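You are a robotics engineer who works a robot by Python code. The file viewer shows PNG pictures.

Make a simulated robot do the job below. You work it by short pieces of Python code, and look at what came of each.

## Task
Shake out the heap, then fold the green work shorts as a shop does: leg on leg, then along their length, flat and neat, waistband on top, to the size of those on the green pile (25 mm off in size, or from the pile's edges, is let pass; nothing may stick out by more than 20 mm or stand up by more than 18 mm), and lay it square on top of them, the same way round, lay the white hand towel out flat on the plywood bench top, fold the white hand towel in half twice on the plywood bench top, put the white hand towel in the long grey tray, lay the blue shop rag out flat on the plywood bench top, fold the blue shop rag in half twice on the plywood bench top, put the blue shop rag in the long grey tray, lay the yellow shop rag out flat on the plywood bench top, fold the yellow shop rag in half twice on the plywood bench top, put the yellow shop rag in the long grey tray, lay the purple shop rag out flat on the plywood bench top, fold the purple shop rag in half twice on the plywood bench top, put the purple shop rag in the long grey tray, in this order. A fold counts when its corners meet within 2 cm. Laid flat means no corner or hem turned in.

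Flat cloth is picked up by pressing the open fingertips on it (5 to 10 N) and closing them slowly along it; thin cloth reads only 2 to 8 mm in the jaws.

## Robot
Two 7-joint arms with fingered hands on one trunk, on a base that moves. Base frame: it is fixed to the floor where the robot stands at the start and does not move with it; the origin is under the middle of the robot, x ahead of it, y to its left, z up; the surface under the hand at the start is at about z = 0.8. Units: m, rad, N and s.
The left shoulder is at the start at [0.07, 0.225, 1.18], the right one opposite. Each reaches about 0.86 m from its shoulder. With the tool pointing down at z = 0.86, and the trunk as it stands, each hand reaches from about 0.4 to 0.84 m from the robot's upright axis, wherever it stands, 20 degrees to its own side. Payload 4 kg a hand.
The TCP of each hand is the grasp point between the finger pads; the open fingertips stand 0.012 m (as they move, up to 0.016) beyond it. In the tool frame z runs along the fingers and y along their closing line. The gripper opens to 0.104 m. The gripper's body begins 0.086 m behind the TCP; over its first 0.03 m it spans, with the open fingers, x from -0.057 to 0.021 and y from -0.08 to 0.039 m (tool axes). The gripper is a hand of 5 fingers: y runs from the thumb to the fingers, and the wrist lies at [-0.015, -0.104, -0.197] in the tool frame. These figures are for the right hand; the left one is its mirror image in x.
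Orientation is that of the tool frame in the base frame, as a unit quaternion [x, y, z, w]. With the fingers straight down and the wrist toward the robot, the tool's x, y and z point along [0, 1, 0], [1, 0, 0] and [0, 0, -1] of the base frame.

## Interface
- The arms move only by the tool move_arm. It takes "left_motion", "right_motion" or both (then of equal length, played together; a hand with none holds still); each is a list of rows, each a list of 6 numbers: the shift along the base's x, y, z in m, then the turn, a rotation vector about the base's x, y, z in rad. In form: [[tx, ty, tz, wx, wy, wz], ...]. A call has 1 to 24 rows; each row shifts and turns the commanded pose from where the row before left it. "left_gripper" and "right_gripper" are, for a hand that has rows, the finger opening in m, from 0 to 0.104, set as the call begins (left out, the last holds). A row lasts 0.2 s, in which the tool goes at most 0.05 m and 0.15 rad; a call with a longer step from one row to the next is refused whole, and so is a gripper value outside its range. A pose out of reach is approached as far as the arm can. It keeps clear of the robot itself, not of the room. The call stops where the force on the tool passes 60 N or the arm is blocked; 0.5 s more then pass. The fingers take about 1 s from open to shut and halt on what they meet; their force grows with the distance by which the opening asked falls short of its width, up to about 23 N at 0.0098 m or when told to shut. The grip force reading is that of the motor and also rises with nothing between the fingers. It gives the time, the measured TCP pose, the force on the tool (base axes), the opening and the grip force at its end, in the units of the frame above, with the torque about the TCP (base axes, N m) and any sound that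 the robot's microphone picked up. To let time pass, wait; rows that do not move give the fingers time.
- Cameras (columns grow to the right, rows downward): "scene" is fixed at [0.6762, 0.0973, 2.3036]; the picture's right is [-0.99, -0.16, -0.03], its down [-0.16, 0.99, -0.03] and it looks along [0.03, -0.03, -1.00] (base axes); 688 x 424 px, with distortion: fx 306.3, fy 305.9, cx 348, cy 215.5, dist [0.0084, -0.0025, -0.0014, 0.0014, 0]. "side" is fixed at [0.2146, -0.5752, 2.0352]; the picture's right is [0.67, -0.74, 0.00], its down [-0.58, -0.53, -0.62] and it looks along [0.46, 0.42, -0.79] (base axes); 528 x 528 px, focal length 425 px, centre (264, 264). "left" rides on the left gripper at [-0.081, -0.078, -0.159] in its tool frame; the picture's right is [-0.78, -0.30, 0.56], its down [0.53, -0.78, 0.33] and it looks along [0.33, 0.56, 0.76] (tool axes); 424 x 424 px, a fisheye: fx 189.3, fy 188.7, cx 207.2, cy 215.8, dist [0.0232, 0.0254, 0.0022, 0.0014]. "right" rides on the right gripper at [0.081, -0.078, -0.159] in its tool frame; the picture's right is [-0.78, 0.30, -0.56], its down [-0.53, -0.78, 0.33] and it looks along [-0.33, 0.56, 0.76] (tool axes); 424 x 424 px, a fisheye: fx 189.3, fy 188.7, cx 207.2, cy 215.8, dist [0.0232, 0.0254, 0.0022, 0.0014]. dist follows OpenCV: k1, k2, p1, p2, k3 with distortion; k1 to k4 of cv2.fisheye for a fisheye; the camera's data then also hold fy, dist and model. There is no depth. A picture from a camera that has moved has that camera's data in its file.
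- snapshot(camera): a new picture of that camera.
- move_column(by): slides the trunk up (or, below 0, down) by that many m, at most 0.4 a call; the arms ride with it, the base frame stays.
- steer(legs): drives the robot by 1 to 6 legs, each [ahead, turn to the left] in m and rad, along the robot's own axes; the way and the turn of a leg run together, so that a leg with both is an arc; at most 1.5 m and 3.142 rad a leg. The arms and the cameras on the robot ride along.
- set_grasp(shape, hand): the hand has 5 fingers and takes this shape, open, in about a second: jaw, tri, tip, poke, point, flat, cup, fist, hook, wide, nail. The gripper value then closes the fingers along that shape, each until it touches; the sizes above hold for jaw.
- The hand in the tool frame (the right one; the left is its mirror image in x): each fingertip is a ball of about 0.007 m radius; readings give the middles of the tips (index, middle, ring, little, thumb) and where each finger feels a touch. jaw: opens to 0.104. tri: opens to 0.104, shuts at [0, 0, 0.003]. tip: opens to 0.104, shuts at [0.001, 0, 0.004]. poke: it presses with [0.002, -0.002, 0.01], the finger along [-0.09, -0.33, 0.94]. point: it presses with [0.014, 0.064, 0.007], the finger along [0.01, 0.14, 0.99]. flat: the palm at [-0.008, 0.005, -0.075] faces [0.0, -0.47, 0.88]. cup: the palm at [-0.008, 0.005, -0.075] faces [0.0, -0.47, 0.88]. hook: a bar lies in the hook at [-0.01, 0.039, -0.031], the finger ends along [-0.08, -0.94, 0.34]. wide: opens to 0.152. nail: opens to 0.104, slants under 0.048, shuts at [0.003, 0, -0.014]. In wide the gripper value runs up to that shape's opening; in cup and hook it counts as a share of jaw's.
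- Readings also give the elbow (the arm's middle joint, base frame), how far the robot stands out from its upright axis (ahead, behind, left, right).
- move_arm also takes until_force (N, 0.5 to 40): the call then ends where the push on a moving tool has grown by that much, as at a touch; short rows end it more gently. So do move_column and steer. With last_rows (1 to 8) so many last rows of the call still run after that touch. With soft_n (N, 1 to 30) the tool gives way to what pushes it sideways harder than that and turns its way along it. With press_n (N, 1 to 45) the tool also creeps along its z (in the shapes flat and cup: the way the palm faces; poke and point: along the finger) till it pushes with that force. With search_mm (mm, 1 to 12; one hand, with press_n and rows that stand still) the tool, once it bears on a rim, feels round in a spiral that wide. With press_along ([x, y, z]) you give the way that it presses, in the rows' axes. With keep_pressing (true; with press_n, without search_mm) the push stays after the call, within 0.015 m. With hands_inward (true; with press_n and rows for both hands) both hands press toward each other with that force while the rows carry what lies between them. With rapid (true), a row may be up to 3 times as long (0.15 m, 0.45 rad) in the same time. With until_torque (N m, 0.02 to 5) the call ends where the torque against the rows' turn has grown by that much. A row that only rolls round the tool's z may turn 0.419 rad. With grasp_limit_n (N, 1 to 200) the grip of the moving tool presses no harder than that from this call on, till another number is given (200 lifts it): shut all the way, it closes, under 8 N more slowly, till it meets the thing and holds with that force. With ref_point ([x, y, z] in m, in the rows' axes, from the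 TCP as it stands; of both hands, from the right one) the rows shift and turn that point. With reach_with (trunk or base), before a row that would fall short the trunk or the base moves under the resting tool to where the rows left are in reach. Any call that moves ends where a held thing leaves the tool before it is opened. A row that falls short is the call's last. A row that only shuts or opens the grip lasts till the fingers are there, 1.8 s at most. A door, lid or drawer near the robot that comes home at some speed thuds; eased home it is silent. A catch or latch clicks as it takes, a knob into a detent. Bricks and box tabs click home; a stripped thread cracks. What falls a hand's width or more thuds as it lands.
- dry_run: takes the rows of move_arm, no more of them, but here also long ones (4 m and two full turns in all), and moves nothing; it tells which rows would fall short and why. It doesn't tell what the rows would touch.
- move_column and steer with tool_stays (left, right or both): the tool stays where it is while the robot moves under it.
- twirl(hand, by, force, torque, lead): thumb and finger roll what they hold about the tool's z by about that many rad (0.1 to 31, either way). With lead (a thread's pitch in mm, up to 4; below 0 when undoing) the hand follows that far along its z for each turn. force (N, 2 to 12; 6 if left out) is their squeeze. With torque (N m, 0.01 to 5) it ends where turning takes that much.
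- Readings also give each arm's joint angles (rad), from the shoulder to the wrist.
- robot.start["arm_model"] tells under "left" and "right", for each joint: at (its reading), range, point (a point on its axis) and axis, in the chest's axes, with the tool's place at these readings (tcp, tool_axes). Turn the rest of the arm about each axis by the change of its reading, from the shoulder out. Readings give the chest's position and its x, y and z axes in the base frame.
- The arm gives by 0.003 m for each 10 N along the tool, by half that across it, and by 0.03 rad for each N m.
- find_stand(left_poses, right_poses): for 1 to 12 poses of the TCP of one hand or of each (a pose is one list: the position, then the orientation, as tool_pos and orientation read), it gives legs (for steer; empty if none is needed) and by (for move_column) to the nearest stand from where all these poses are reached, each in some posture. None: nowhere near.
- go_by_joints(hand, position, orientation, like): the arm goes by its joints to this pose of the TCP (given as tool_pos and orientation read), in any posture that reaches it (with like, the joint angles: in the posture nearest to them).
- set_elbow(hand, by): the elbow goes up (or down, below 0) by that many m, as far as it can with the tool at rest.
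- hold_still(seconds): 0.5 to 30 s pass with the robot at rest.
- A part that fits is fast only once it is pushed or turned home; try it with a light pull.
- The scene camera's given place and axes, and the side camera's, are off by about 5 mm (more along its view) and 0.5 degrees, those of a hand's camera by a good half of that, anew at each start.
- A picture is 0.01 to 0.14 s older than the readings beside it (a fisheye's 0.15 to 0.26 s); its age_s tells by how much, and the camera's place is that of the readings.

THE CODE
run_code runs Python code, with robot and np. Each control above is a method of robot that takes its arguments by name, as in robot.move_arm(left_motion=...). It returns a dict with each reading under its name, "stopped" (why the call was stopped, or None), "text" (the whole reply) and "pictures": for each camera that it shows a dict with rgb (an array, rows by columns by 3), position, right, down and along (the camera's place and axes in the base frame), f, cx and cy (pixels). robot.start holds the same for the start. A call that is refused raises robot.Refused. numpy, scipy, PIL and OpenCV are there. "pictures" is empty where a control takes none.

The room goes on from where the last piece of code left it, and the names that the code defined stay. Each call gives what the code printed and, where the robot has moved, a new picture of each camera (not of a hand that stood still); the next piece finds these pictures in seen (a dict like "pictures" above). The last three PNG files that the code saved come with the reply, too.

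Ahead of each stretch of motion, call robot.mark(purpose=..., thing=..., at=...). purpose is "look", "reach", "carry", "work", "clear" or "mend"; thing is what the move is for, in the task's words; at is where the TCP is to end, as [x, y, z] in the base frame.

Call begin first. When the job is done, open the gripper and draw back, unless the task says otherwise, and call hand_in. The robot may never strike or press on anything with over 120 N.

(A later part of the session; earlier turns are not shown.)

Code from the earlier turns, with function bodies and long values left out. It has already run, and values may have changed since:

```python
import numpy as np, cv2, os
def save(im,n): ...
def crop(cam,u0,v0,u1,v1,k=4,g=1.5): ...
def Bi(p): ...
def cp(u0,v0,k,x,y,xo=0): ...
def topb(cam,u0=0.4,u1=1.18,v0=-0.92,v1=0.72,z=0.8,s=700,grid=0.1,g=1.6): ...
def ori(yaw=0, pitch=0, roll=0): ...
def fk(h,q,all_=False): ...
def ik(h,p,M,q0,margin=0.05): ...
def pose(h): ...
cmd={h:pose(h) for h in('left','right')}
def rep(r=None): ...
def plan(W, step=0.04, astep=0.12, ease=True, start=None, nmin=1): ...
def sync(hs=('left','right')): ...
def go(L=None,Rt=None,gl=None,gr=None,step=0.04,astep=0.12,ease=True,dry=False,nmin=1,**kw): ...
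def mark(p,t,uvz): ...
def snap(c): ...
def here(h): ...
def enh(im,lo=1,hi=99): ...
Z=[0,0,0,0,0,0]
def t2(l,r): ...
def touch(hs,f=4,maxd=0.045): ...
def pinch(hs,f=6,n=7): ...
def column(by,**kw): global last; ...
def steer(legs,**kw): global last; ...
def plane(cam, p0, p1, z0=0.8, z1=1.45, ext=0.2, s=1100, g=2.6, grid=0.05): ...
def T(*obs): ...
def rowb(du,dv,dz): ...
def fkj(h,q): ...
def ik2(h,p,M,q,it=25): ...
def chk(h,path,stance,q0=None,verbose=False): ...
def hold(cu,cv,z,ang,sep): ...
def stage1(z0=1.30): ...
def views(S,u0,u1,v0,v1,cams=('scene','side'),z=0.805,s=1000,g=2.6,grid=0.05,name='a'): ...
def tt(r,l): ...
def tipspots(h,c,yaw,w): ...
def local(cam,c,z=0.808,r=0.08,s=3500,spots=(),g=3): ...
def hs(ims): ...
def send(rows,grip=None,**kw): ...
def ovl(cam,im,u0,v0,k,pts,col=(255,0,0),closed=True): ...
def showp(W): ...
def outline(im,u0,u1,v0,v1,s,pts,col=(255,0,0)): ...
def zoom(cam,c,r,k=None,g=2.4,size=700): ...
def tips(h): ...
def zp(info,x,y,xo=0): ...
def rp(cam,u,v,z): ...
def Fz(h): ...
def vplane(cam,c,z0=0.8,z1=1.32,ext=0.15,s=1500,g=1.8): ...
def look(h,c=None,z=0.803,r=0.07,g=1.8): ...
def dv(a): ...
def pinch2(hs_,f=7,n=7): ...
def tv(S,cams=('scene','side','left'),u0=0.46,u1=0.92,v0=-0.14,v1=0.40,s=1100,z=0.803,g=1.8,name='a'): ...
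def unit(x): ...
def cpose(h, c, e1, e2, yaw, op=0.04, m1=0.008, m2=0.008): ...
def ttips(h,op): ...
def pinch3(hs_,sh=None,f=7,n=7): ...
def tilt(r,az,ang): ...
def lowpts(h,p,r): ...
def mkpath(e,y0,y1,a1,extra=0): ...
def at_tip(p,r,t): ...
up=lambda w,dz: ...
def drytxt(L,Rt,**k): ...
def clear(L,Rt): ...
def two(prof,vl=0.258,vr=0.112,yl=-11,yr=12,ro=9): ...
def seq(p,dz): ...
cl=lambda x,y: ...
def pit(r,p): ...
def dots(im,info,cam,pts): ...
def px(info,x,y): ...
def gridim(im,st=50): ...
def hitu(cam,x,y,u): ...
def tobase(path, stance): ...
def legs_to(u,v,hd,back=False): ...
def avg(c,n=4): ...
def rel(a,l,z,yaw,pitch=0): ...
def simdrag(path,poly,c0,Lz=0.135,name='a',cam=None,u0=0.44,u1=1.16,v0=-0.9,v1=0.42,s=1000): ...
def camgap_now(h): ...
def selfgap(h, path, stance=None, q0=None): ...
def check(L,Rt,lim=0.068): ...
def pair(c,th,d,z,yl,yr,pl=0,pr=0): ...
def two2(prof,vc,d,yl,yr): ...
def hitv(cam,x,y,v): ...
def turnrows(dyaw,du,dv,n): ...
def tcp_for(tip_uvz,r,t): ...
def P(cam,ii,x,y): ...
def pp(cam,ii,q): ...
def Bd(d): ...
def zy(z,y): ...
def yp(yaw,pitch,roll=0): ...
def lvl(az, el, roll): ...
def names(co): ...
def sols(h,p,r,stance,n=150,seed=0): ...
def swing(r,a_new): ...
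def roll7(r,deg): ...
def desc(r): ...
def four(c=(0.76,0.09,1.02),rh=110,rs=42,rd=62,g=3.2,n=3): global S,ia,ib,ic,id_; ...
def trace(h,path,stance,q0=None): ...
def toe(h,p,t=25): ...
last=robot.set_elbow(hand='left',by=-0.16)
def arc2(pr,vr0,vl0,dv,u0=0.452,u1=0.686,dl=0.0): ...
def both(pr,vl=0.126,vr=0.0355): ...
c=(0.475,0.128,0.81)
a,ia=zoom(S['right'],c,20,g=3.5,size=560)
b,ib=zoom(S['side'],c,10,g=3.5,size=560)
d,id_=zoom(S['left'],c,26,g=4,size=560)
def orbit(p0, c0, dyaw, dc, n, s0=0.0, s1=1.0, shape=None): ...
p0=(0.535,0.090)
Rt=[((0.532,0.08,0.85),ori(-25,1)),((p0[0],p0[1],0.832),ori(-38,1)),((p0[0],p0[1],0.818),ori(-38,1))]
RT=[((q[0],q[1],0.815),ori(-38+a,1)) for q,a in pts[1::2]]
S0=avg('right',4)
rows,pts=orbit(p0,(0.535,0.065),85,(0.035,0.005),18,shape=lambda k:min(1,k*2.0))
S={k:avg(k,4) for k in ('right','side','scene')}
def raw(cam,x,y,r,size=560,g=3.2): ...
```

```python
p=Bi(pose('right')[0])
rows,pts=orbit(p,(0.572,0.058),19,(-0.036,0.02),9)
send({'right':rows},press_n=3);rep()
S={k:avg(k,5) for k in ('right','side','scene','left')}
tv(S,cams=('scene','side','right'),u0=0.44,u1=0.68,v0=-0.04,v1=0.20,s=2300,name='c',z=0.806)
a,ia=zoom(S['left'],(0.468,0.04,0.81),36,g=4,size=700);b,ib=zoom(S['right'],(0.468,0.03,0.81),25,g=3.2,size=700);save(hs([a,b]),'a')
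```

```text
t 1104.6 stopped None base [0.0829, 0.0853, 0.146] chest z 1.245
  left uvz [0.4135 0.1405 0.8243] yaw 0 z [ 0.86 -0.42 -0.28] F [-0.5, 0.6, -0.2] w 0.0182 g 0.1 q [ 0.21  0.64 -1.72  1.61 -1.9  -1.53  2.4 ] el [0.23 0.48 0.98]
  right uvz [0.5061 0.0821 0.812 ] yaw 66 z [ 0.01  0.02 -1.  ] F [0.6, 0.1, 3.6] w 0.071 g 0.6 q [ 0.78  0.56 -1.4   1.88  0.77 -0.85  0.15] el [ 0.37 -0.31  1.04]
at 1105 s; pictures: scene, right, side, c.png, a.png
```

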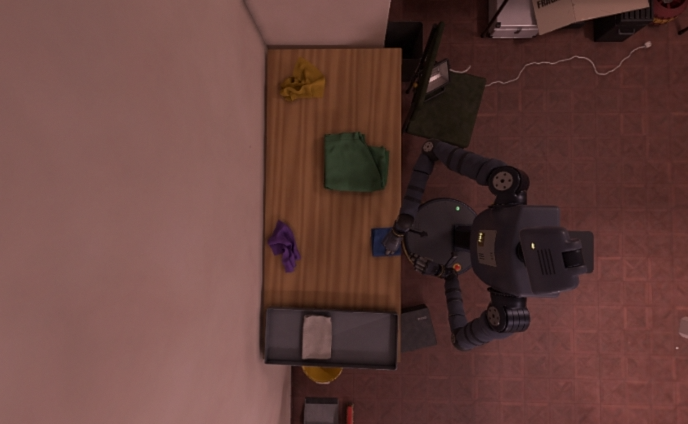

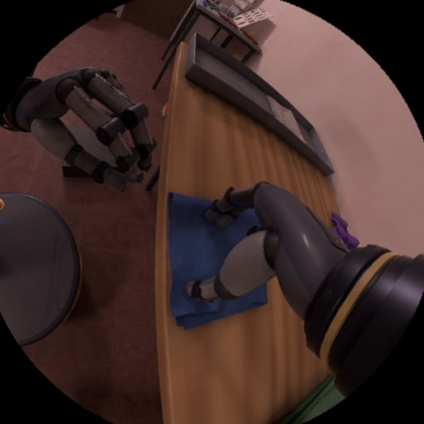

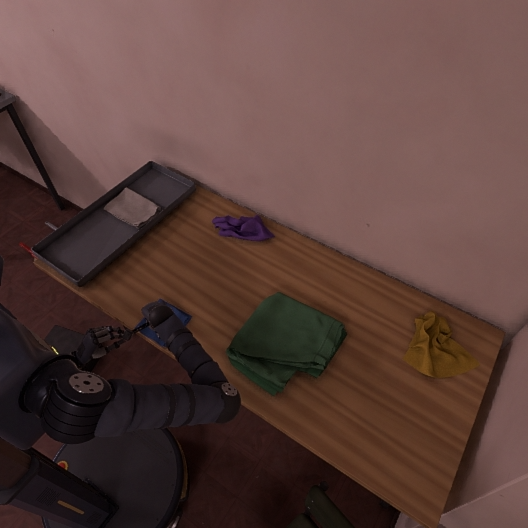

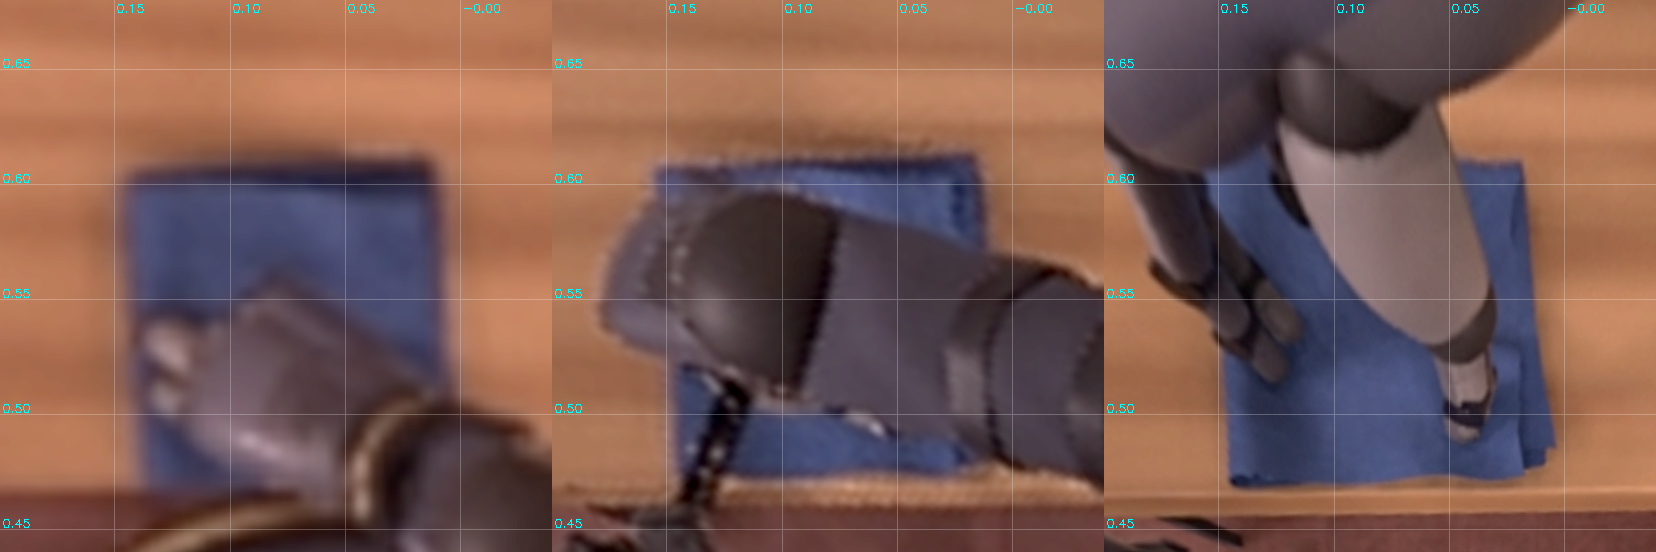

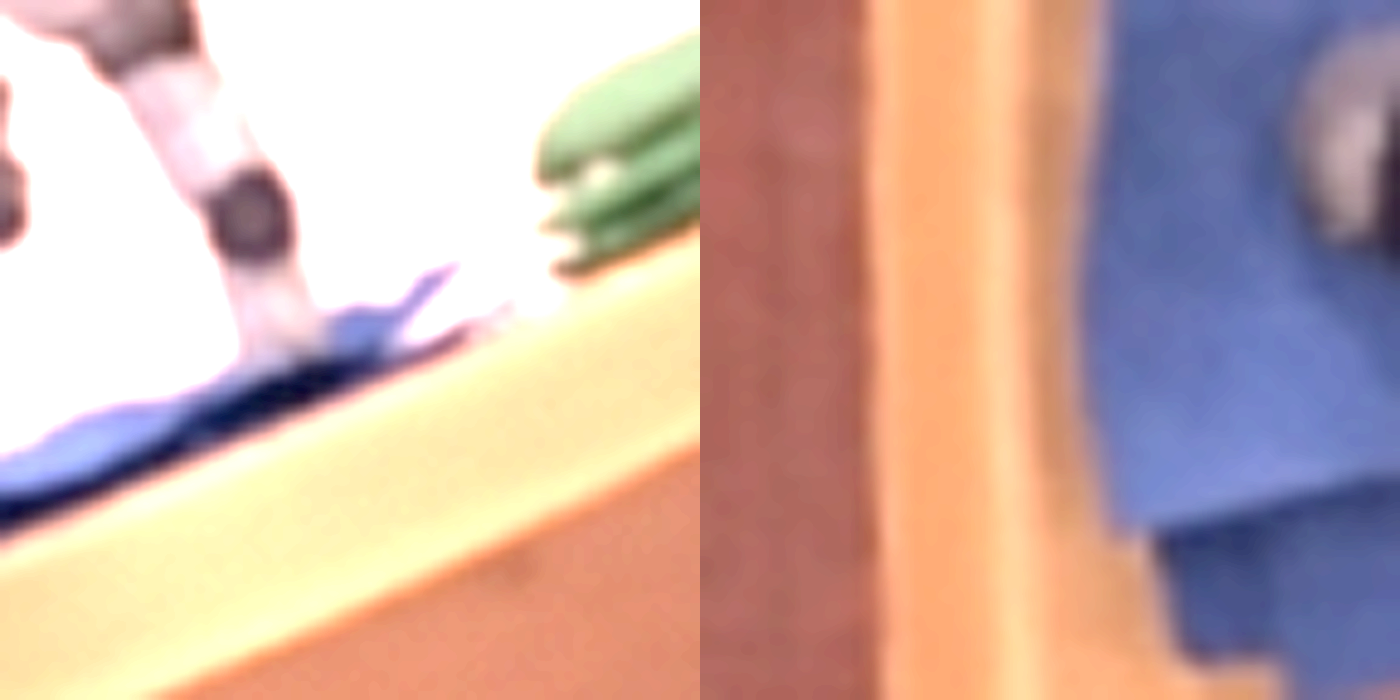

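```python
print('L1',T(P(S['left'],ia,458,266),P(S['right'],ib,418,532)))
print('L3',T(P(S['left'],ia,470,332),P(S['right'],ib,485,665)))
print('L2',T(P(S['left'],ia,512,305),P(S['right'],ib,590,700)))
for x,y in [(400,322),(385,352),(330,352),(280,372),(220,402),(160,440),(60,485)]: print((x,y),hitu(S['left'],*px(ia,x,y),0.471).round(4))
for x,y in [(400,368),(200,462)]: print('bench edge',hitu(S['left'],*px(ia,x,y),0.464).round(4))
```

```text
L1 (array([0.4691, 0.0193, 0.8165]), array([0.0003, 0.0003]))
L3 (array([0.4795, 0.0125, 0.8072]), array([0.0045, 0.0045]))
L2 (array([0.4848, 0.006 , 0.8084]), array([0.0006, 0.0006]))
(400, 322) [0.471  0.0308 0.8125]
(385, 352) [0.471  0.0347 0.8095]
(330, 352) [0.471  0.0425 0.8126]
(280, 372) [0.471  0.0505 0.8128]
(220, 402) [0.471  0.0604 0.8121]
(160, 440) [0.471  0.0705 0.8105]
(60, 485) [0.471  0.086  0.8099]
bench edge [0.464  0.0364 0.8065]
bench edge [0.464  0.0683 0.8055]
at 1105 s; pictures: none, as the robot has not moved
```

```python
send({'right':turnrows(0,-0.016,0,4)},press_n=3)
p=Bi(pose('right')[0])
rg=toe('left',82,20)
Rt=[((p[0],p[1],0.83),None),((p[0]+0.03,p[1]-0.01,0.865),ori(60,0)),((p[0]+0.05,p[1]-0.02,0.875),ori(50,0))]
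Rt=[(q,r if r is not None else cmd['right'][1]) for q,r in Rt]
L=[((0.41,0.12,0.818),toe('left',76)),((0.415,0.06,0.812),rg),((0.44,0.04,0.808),rg)]
if check(L,Rt):
    mark('mend','blue shop rag',(0.44,0.04,0.808))
    go(L,Rt,gl=0.034,step=0.025);rep();print(tips('left')[[0,1,4]].round(4))
S={k:avg(k,5) for k in ('right','side','scene','left')}
tv(S,cams=('scene','side','right'),u0=0.42,u1=0.56,v0=-0.02,v1=0.12,s=3900,name='c',z=0.806)
a,ia=zoom(S['left'],(0.455,0.035,0.81),40,g=4,size=700);b,ib=zoom(S['right'],(0.455,0.03,0.81),25,g=3.2,size=700);save(hs([a,b]),'a')
```

```text
every row is in reach | left cam/forearm [0.107, 0.107, 0.107] | right cam/forearm [0.107, 0.107, 0.107] | hands 0.050
t 1107.4 stopped None base [0.0829, 0.0853, 0.146] chest z 1.245
  left uvz [0.4398 0.0417 0.8079] yaw 1 z [ 0.93 -0.34 -0.13] F [0.0, -0.2, -0.3] w 0.0332 g 0.0 q [ 0.2   0.26 -1.65  1.2  -1.97 -1.61  2.34] el [0.23 0.36 0.93]
  right uvz [0.5417 0.0614 0.8724] yaw 50 z [-0.  0. -1.] F [0.0, -0.2, -0.1] w 0.0775 g 0.1 q [ 0.81  0.58 -1.27  1.98  0.68 -1.07  0.44] el [ 0.38 -0.32  1.05]
[[0.4435 0.0317 0.8304]
 [0.4493 0.0487 0.8312]
 [0.4394 0.0407 0.7819]]
at 1107 s; pictures: scene, right, left, side, c.png, a.png
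```

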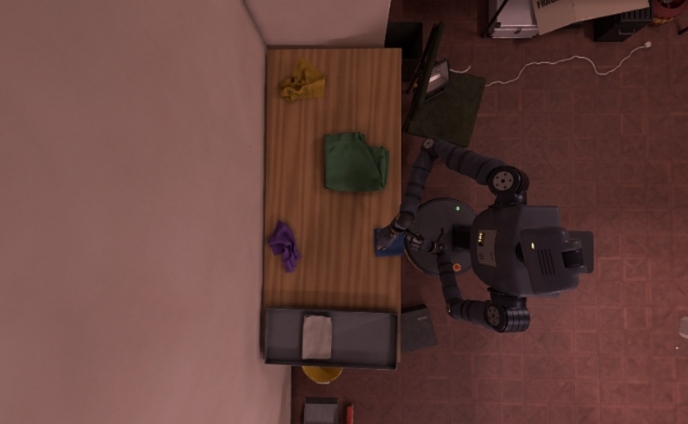

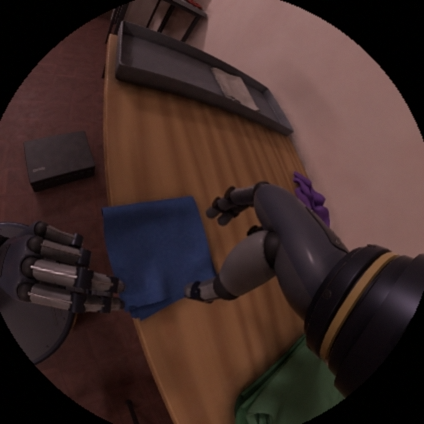

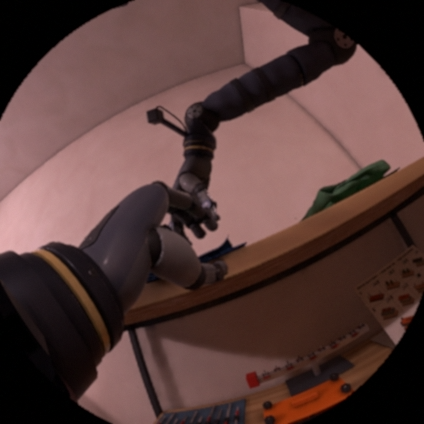

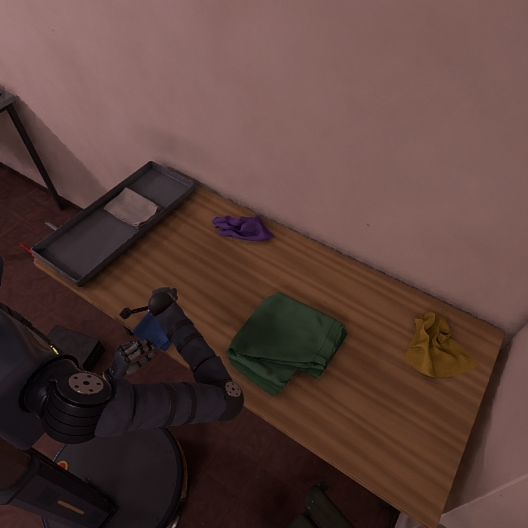

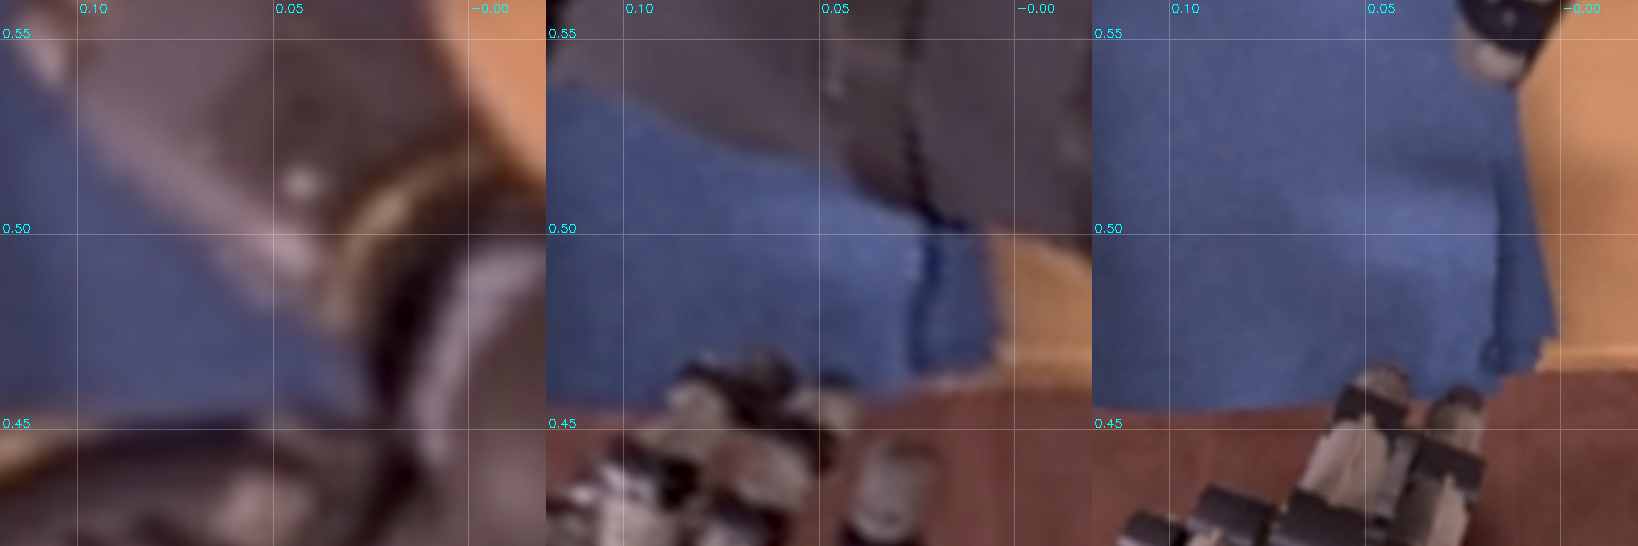

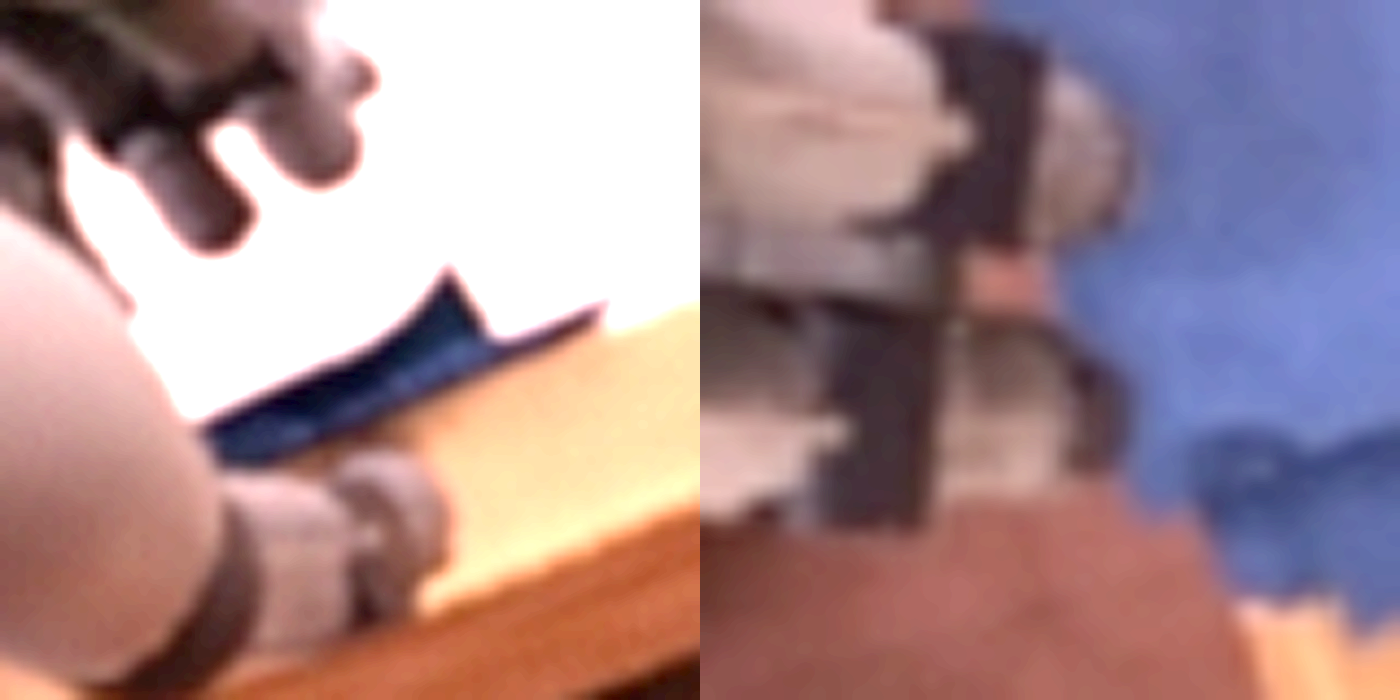

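```python
print('L1',T(P(S['left'],ia,450,266),P(S['right'],ib,438,520)))
print('L3/L2',T(P(S['left'],ia,606,303),P(S['right'],ib,655,640)),T(P(S['left'],ia,590,322),P(S['right'],ib,535,600)))
print('index tip',T(P(S['left'],ia,320,148),P(S['right'],ib,355,400)),tips('left')[0].round(4))
print('middle tip',T(P(S['left'],ia,213,212),P(S['right'],ib,355,160)),tips('left')[1].round(4))
for x,y in [(400,328),(350,358),(280,392),(210,428),(400,400),(280,452)]: print((x,y),hitu(S['left'],*px(ia,x,y),0.456).round(4))
print('thumb in image',pp(S['left'],ia,tips('left')[4]),'bench edge',hitu(S['left'],*px(ia,650,320),0.464).round(4))
```

```text
L1 (array([0.4575, 0.0187, 0.8169]), array([0.0016, 0.0016]))
L3/L2 (array([0.4731, 0.002 , 0.8083]), array([0.0009, 0.0009])) (array([0.465 , 0.0064, 0.8045]), array([0.0001, 0.0001]))
index tip (array([0.4516, 0.0299, 0.8361]), array([0.0001, 0.0001])) [0.4435 0.0317 0.8304]
middle tip (array([0.456 , 0.0463, 0.8353]), array([0., 0.])) [0.4493 0.0487 0.8312]
(400, 328) [0.456  0.029  0.8111]
(350, 358) [0.456  0.0362 0.8099]
(280, 392) [0.456  0.046  0.8092]
(210, 428) [0.456  0.056  0.8082]
(400, 400) [0.456  0.0323 0.8024]
(280, 452) [0.456  0.0486 0.8019]
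thumb in image [372. 565.] bench edge [ 4.640e-01 -8.000e-04  8.014e-01]
at 1107 s; pictures: none, as the robot has not moved
```

```python
t=tips('left')
for i in (0,1,4): print(i,t[i].round(4),pp(S['left'],ia,t[i]),pp(S['right'],ib,t[i]))
a,ia2=zoom(S['left'],(0.445,0.04,0.805),45,g=3,size=800);a=a.copy()
for i in (0,1,4):
    q=pp(S['left'],ia2,t[i]);cv2.circle(a,(int(q[0]),int(q[1])),int(0.007/0.195*189*ia2[2]),(255,0,0),1)
b,ib2=zoom(S['right'],(0.45,0.04,0.82),30,g=3,size=800);b=b.copy()
for i in (0,1):
    q=pp(S['right'],ib2,t[i]);cv2.circle(b,(int(q[0]),int(q[1])),int(0.007/0.21*189*ib2[2]),(255,0,0),1)
save(hs([a,b]),'a');print(Bi(S['right']['position']),Bi(S['left']['position']))
```

```text
0 [0.4435 0.0317 0.8304] [309. 171.] [230. 396.]
1 [0.4493 0.0487 0.8312] [193. 232.] [252. 148.]
4 [0.4394 0.0407 0.7819] [372. 565.] [109. 261.]
[0.42918214 0.05194713 1.0329    ] [0.25530029 0.01896132 0.7542    ]
at 1107 s; pictures: a.png
```

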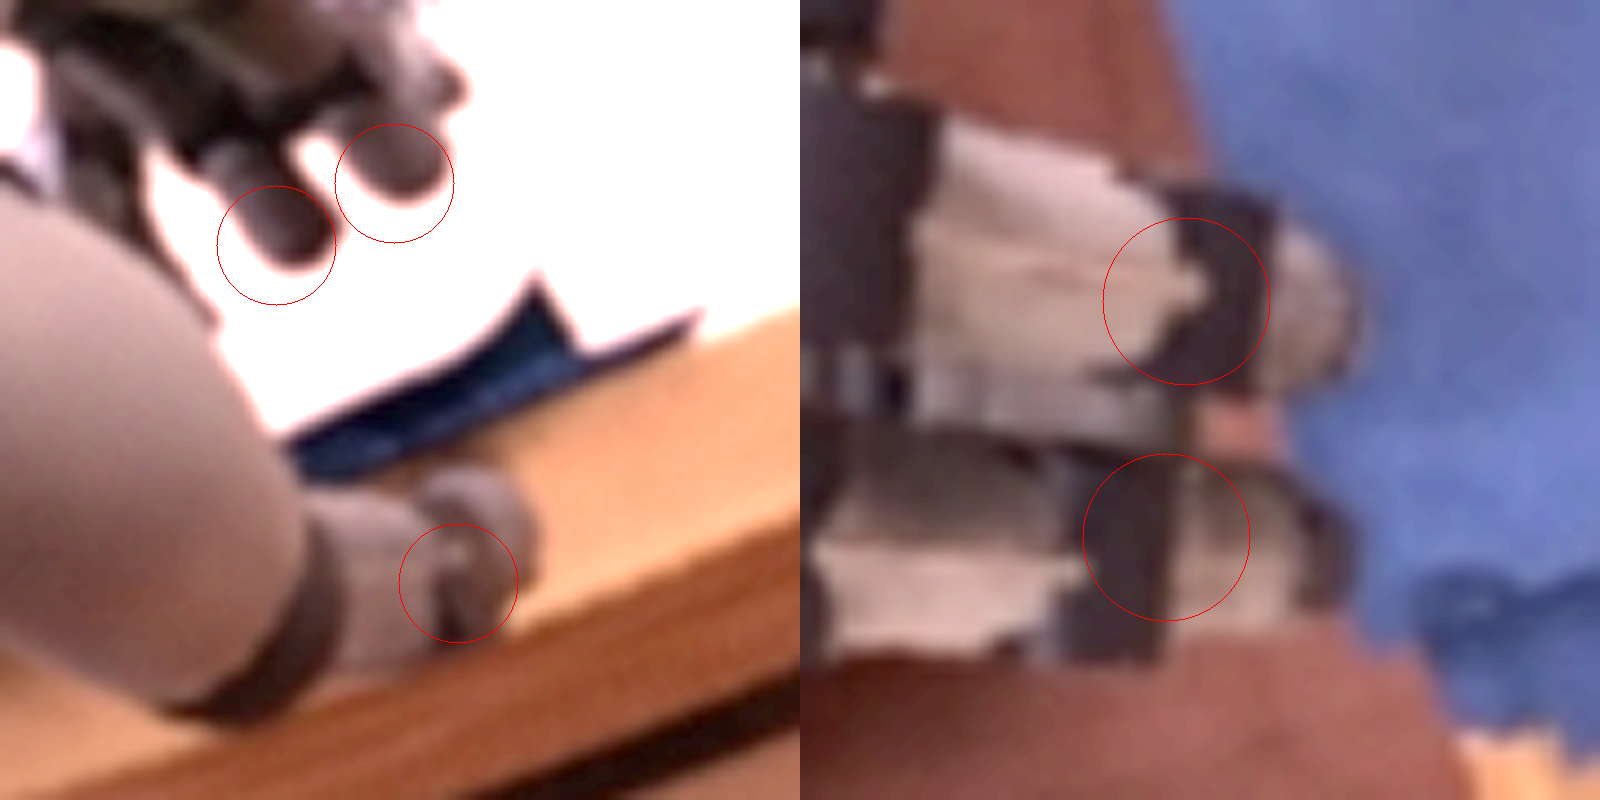

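```python
L=[((0.453,0.030,0.808),rg),((0.453,0.030,0.822),rg),((0.4555,0.030,0.828),rg),((0.461,0.030,0.8315),rg)]
go(L[:1],None,gl=0.02,step=0.008);print(tips('left')[[0,1,4]].round(4))
go(L[1:],None,step=0.005);print(tips('left')[[0,1,4]].round(4),last['left_contact_force'])
S={k:avg(k,5) for k in ('right','left')}
a,ia=zoom(S['left'],(0.458,0.03,0.815),36,g=4,size=700);b,ib=zoom(S['right'],(0.458,0.03,0.815),28,g=3.2,size=700);save(hs([a,b]),'a')
```

```text
[[0.4555 0.0189 0.8235]
 [0.4619 0.0362 0.8226]
 [0.4534 0.0274 0.7902]]
[[0.4644 0.0193 0.8475]
 [0.4698 0.0374 0.8475]
 [0.4623 0.0279 0.8142]] [-1.3, -0.1, 0.4]
at 1110 s; pictures: scene, left, side, a.png
```

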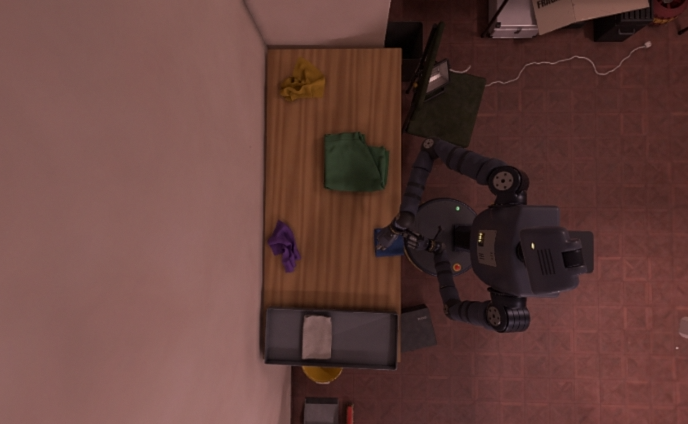

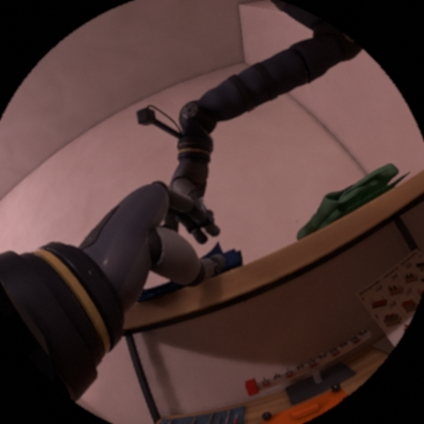

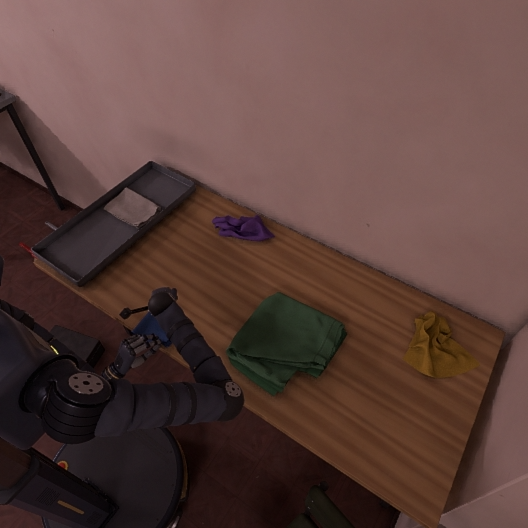

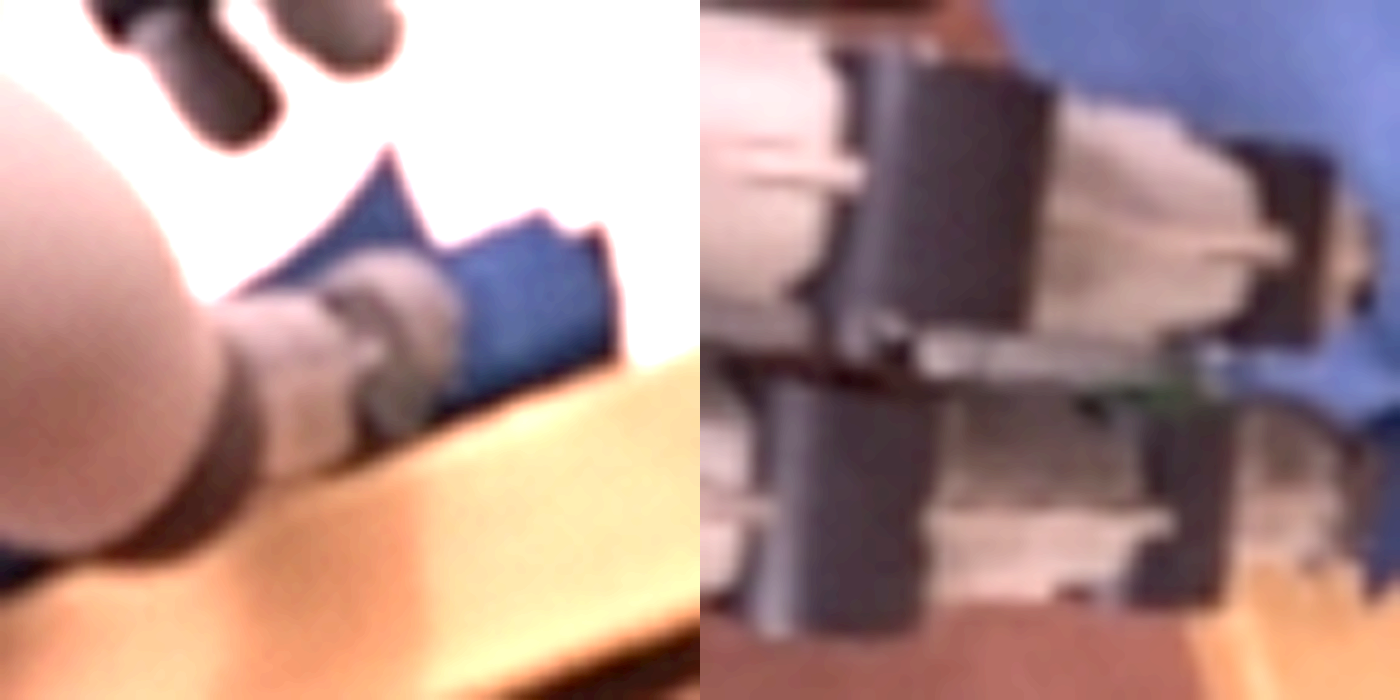

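```python
go([((0.459,0.027,0.8385),rg)],None,step=0.003);print(tips('left')[[0,1,4]].round(4),last['left_contact_force'])
S={k:avg(k,5) for k in ('right','left','side')}
a,ia=zoom(S['left'],(0.458,0.03,0.82),36,g=4,size=700);b,ib=zoom(S['right'],(0.462,0.03,0.815),32,g=3.2,size=700);save(hs([a,b]),'a')
```

```text
[[0.461  0.0162 0.8533]
 [0.4666 0.0342 0.8533]
 [0.459  0.0248 0.82  ]] [0.2, -0.2, 0.2]
at 1112 s; pictures: scene, left, side, a.png
```

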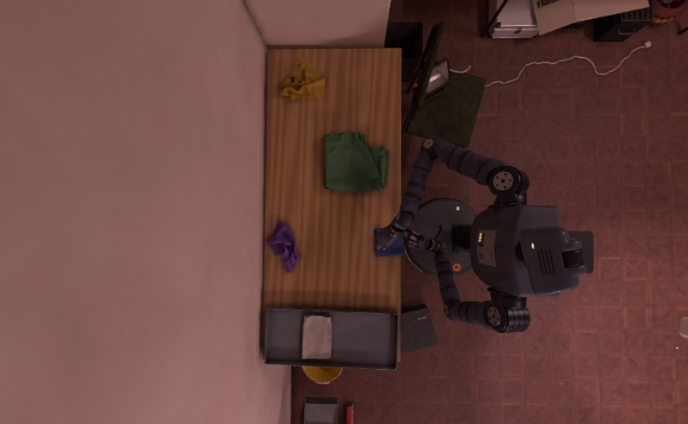

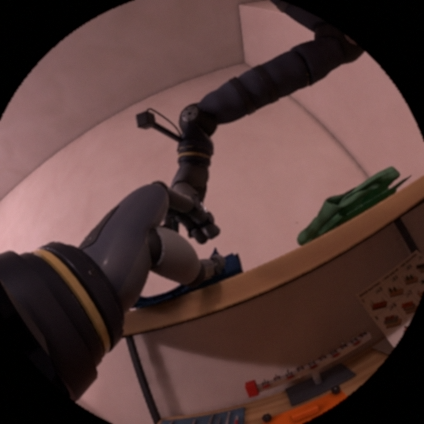

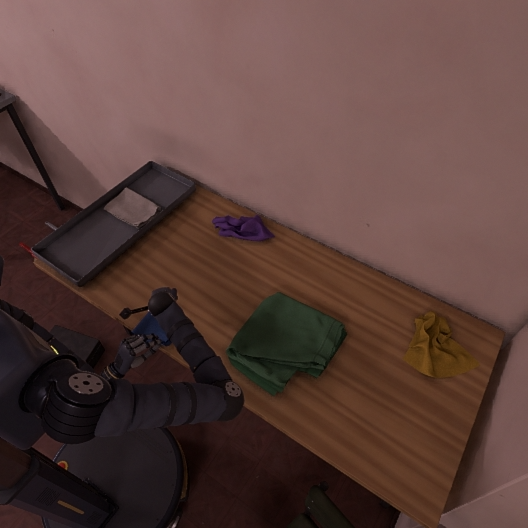

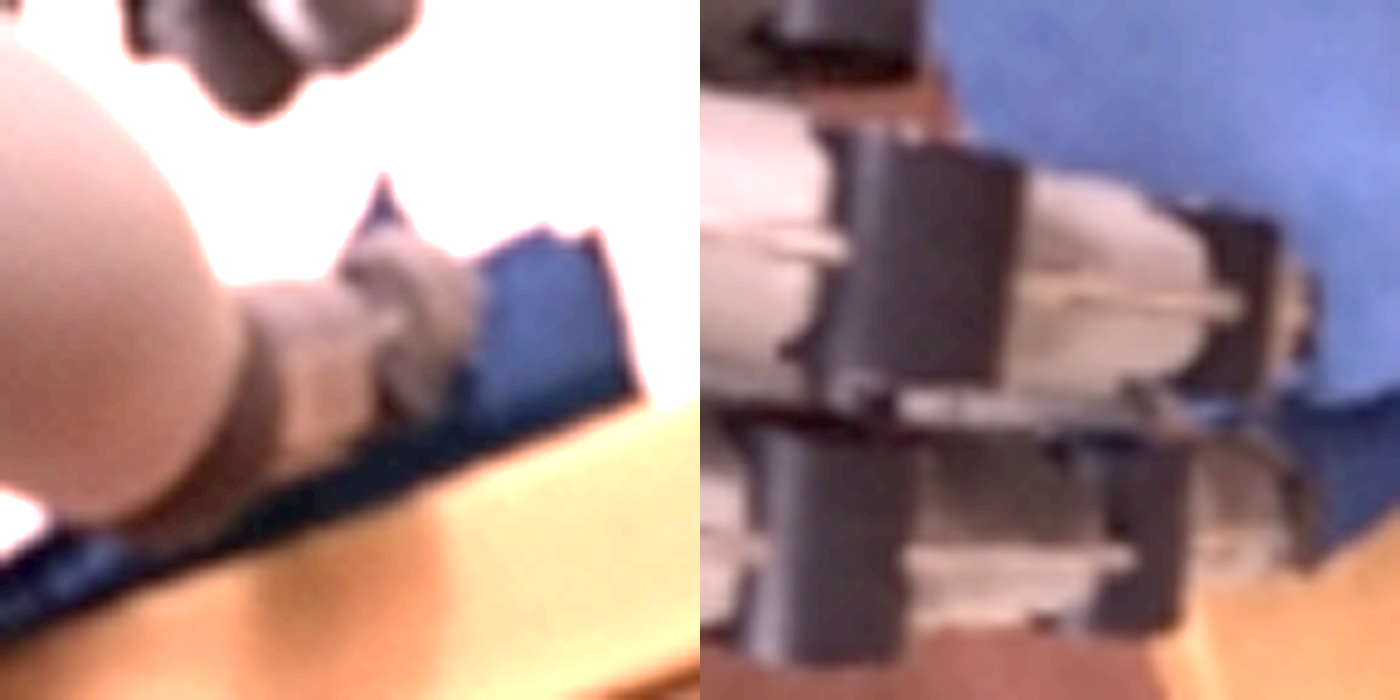

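```python
go([((0.445,0.03,0.836),rg),((0.43,0.04,0.83),rg)],None,step=0.01)
S={k:avg(k,6) for k in ('right','left','side')}
a,ia=zoom(S['left'],(0.458,0.02,0.815),36,g=4,size=700);b,ib=zoom(S['right'],(0.465,0.025,0.815),28,g=3.2,size=700);save(hs([a,b]),'a')
```

```text
at 1113 s; pictures: scene, left, side, a.png
```

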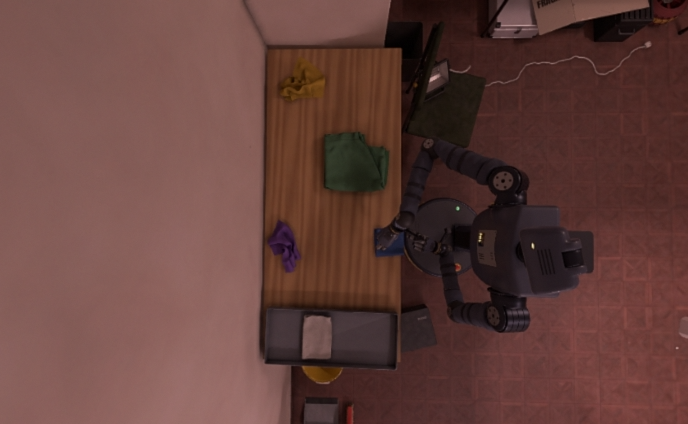

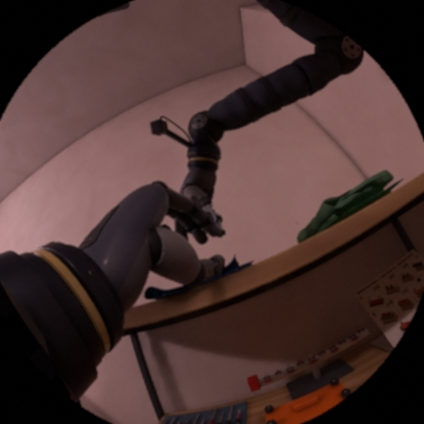

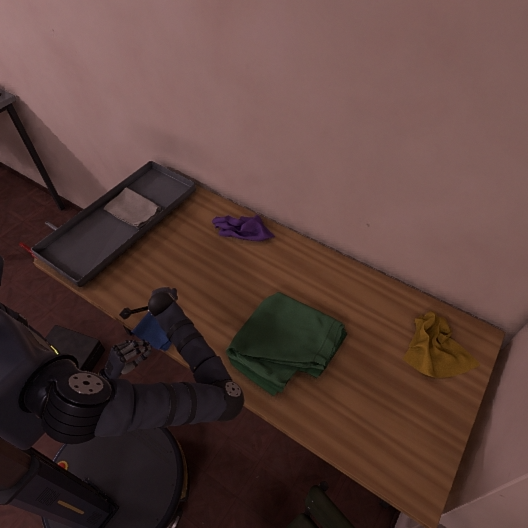

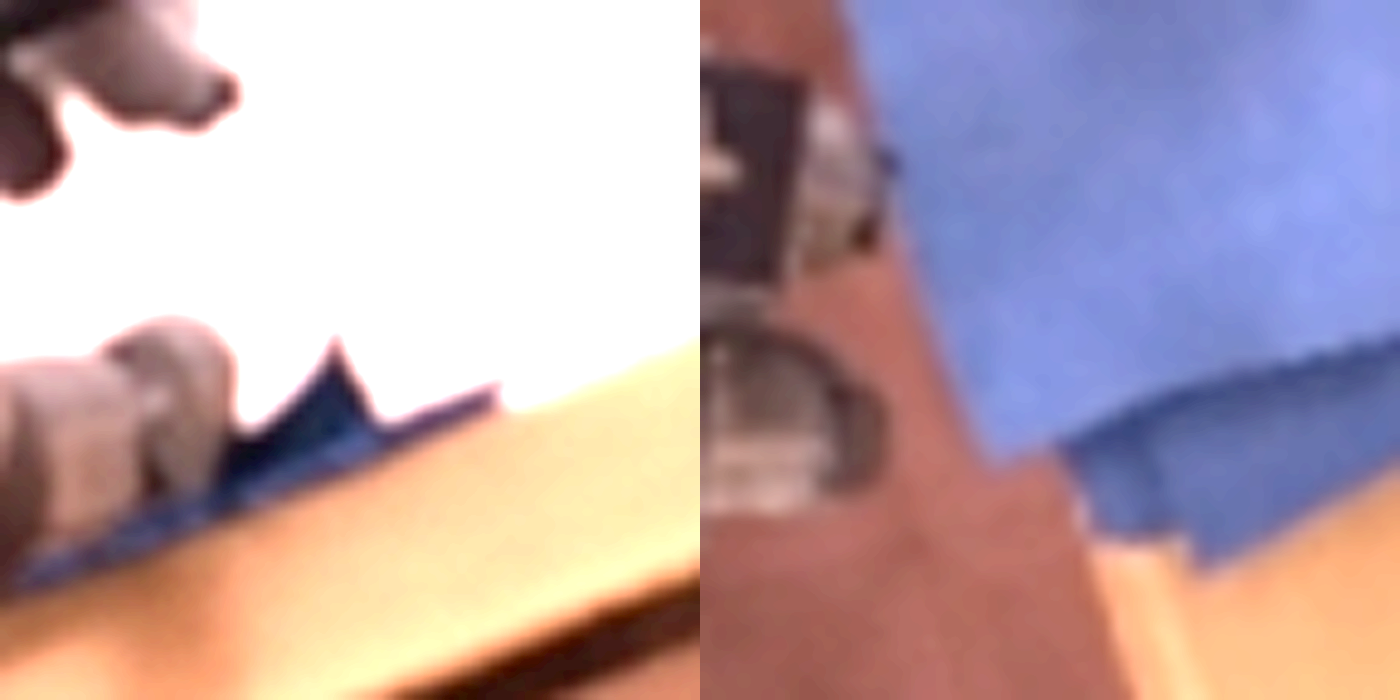

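```python
print('L1',T(P(S['left'],ia,338,338),P(S['right'],ib,298,468)))
rp=toe('left',45,5);tt_=np.array([0,-0.0195,0.003])
th=[(0.425,0.032,0.803),(0.444,0.028,0.797),(0.4535,0.028,0.797),(0.4535,0.028,0.8055)]
L=[(tcp_for(p,rp,tt_),rp) for p in th]
if check(L,None):
    mark('mend','blue shop rag',L[-1][0])
    go(L[:3],None,gl=0.024,step=0.012,astep=0.14);print(tips('left')[[0,1,4]].round(4),last['left_contact_force'])
    S={k:avg(k,6) for k in ('right','left','side')}
    a,ia=zoom(S['left'],(0.458,0.025,0.81),30,g=4,size=700);b,ib=zoom(S['right'],(0.465,0.025,0.815),30,g=3.2,size=700);save(hs([a,b]),'a')
```

```text
L1 (array([0.4568, 0.0189, 0.8181]), array([0.0018, 0.0018]))
every row is in reach | left cam/forearm [0.107, 0.107, 0.107, 0.107] | hands 0.038
[[0.4819 0.0194 0.8225]
 [0.4829 0.0371 0.8213]
 [0.4546 0.0283 0.7945]] [-0.4, -0.6, 0.4]
at 1115 s; pictures: scene, left, side, a.png
```

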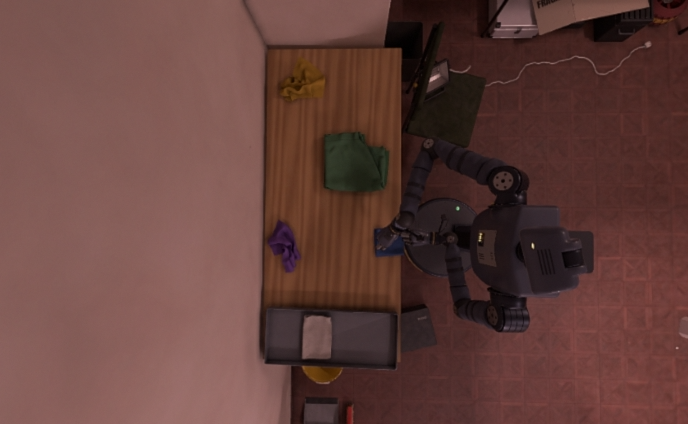

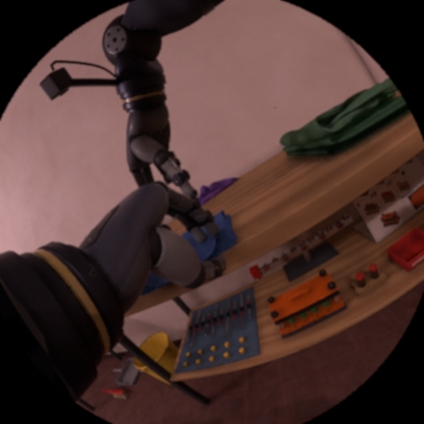

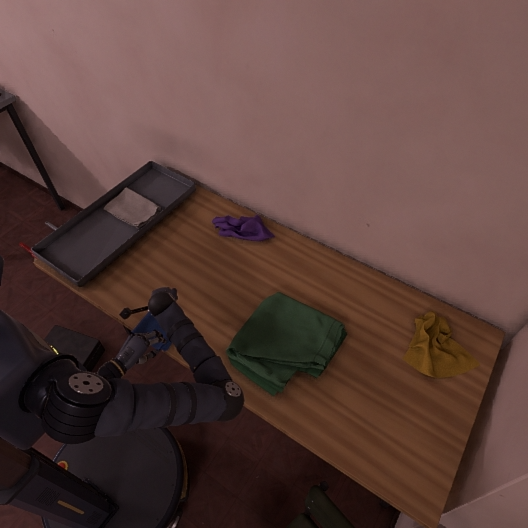

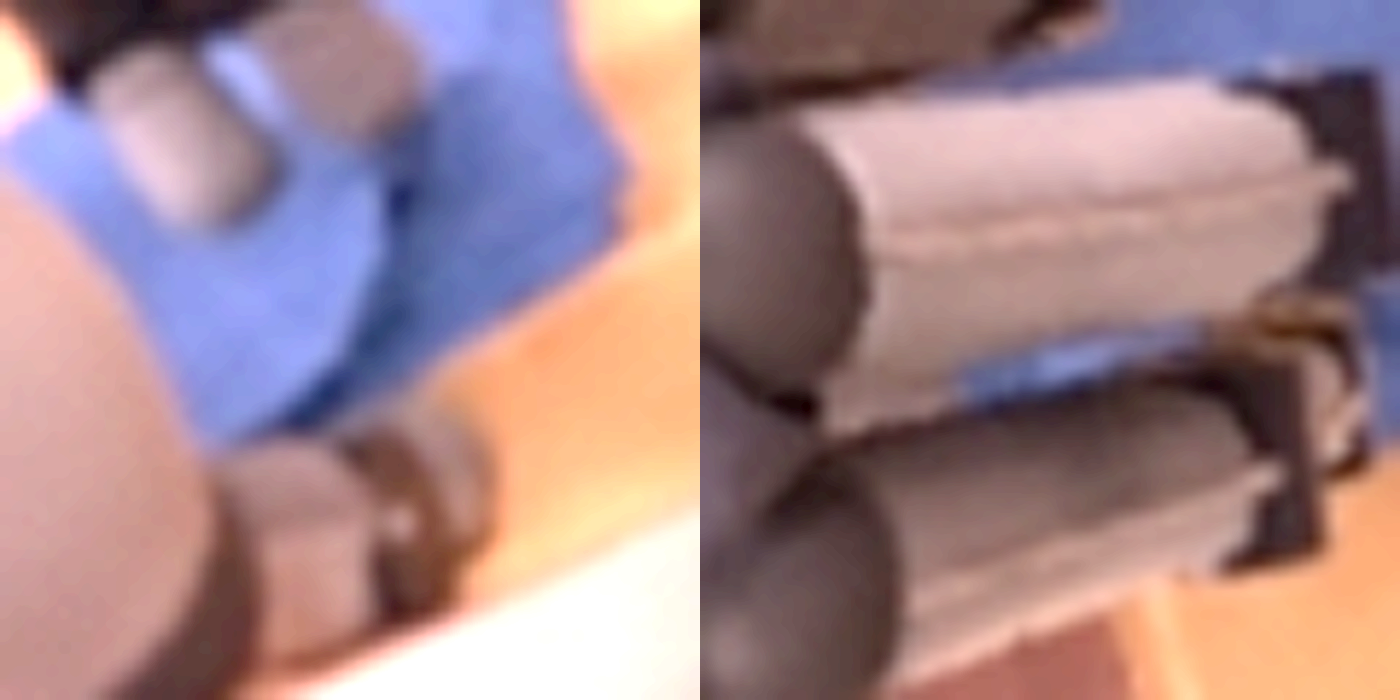

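```python
print('tip',hitu(S['left'],*px(ia,345,365),0.453).round(4),'thumb seen',hitu(S['left'],*px(ia,420,475),0.4546).round(4),'L3 corner',hitu(S['left'],*px(ia,615,235),0.463).round(4))
for q in [(0.453,0.020,0.817),(0.453,0.035,0.813),(0.47,0.02,0.813)]: print(q,pp(S['left'],ia,q))
```

```text
tip [0.453  0.0244 0.8117] thumb seen [0.4546 0.0254 0.799 ] L3 corner [0.463  0.0019 0.8066]
(0.453, 0.02, 0.817) [354. 290.]
(0.453, 0.035, 0.813) [231. 408.]
(0.47, 0.02, 0.813) [401. 242.]
at 1115 s; pictures: none, as the robot has not moved
```

```python
send({'left':[rowb(-0.0003,0,0.0035)]*3},None)
print(tips('left')[[0,1,4]].round(4))
send({'left':[rowb(-0.004,0,-0.0035),rowb(-0.004,0,-0.0035)]+[Z]*6},{'left':0.0},grasp_limit_n=8);rep();print(tips('left')[[0,1,4]].round(4))
S={k:avg(k,6) for k in ('right','left','side')}
a,ia=zoom(S['left'],(0.458,0.025,0.81),30,g=4,size=700);b,ib=zoom(S['right'],(0.465,0.025,0.815),36,g=3.2,size=700);save(hs([a,b]),'a')
```

```text
[[0.4808 0.0194 0.8334]
 [0.4817 0.0371 0.8322]
 [0.4535 0.0283 0.8054]]
t 1118.2 stopped None base [0.0829, 0.0853, 0.146] chest z 1.2448
  left uvz [0.4567 0.0282 0.816 ] yaw -0 z [ 0.71 -0.08 -0.7 ] F [0.7, 0.2, 0.7] w 0.0002 g 8.0 q [ 0.08  0.26 -1.42  1.74 -1.34 -1.35  1.68] el [0.2  0.36 0.92]
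  right uvz [0.5416 0.0616 0.8725] yaw 50 z [-0.  0. -1.] F [-0.5, -0.4, -0.1] w 0.0775 g 0.1 q [ 0.81  0.58 -1.27  1.98  0.68 -1.07  0.44] el [ 0.38 -0.32  1.05]
[[0.4581 0.0194 0.8145]
 [0.4634 0.0367 0.8142]
 [0.4523 0.0274 0.8067]]
at 1118 s; pictures: scene, left, side, a.png
```

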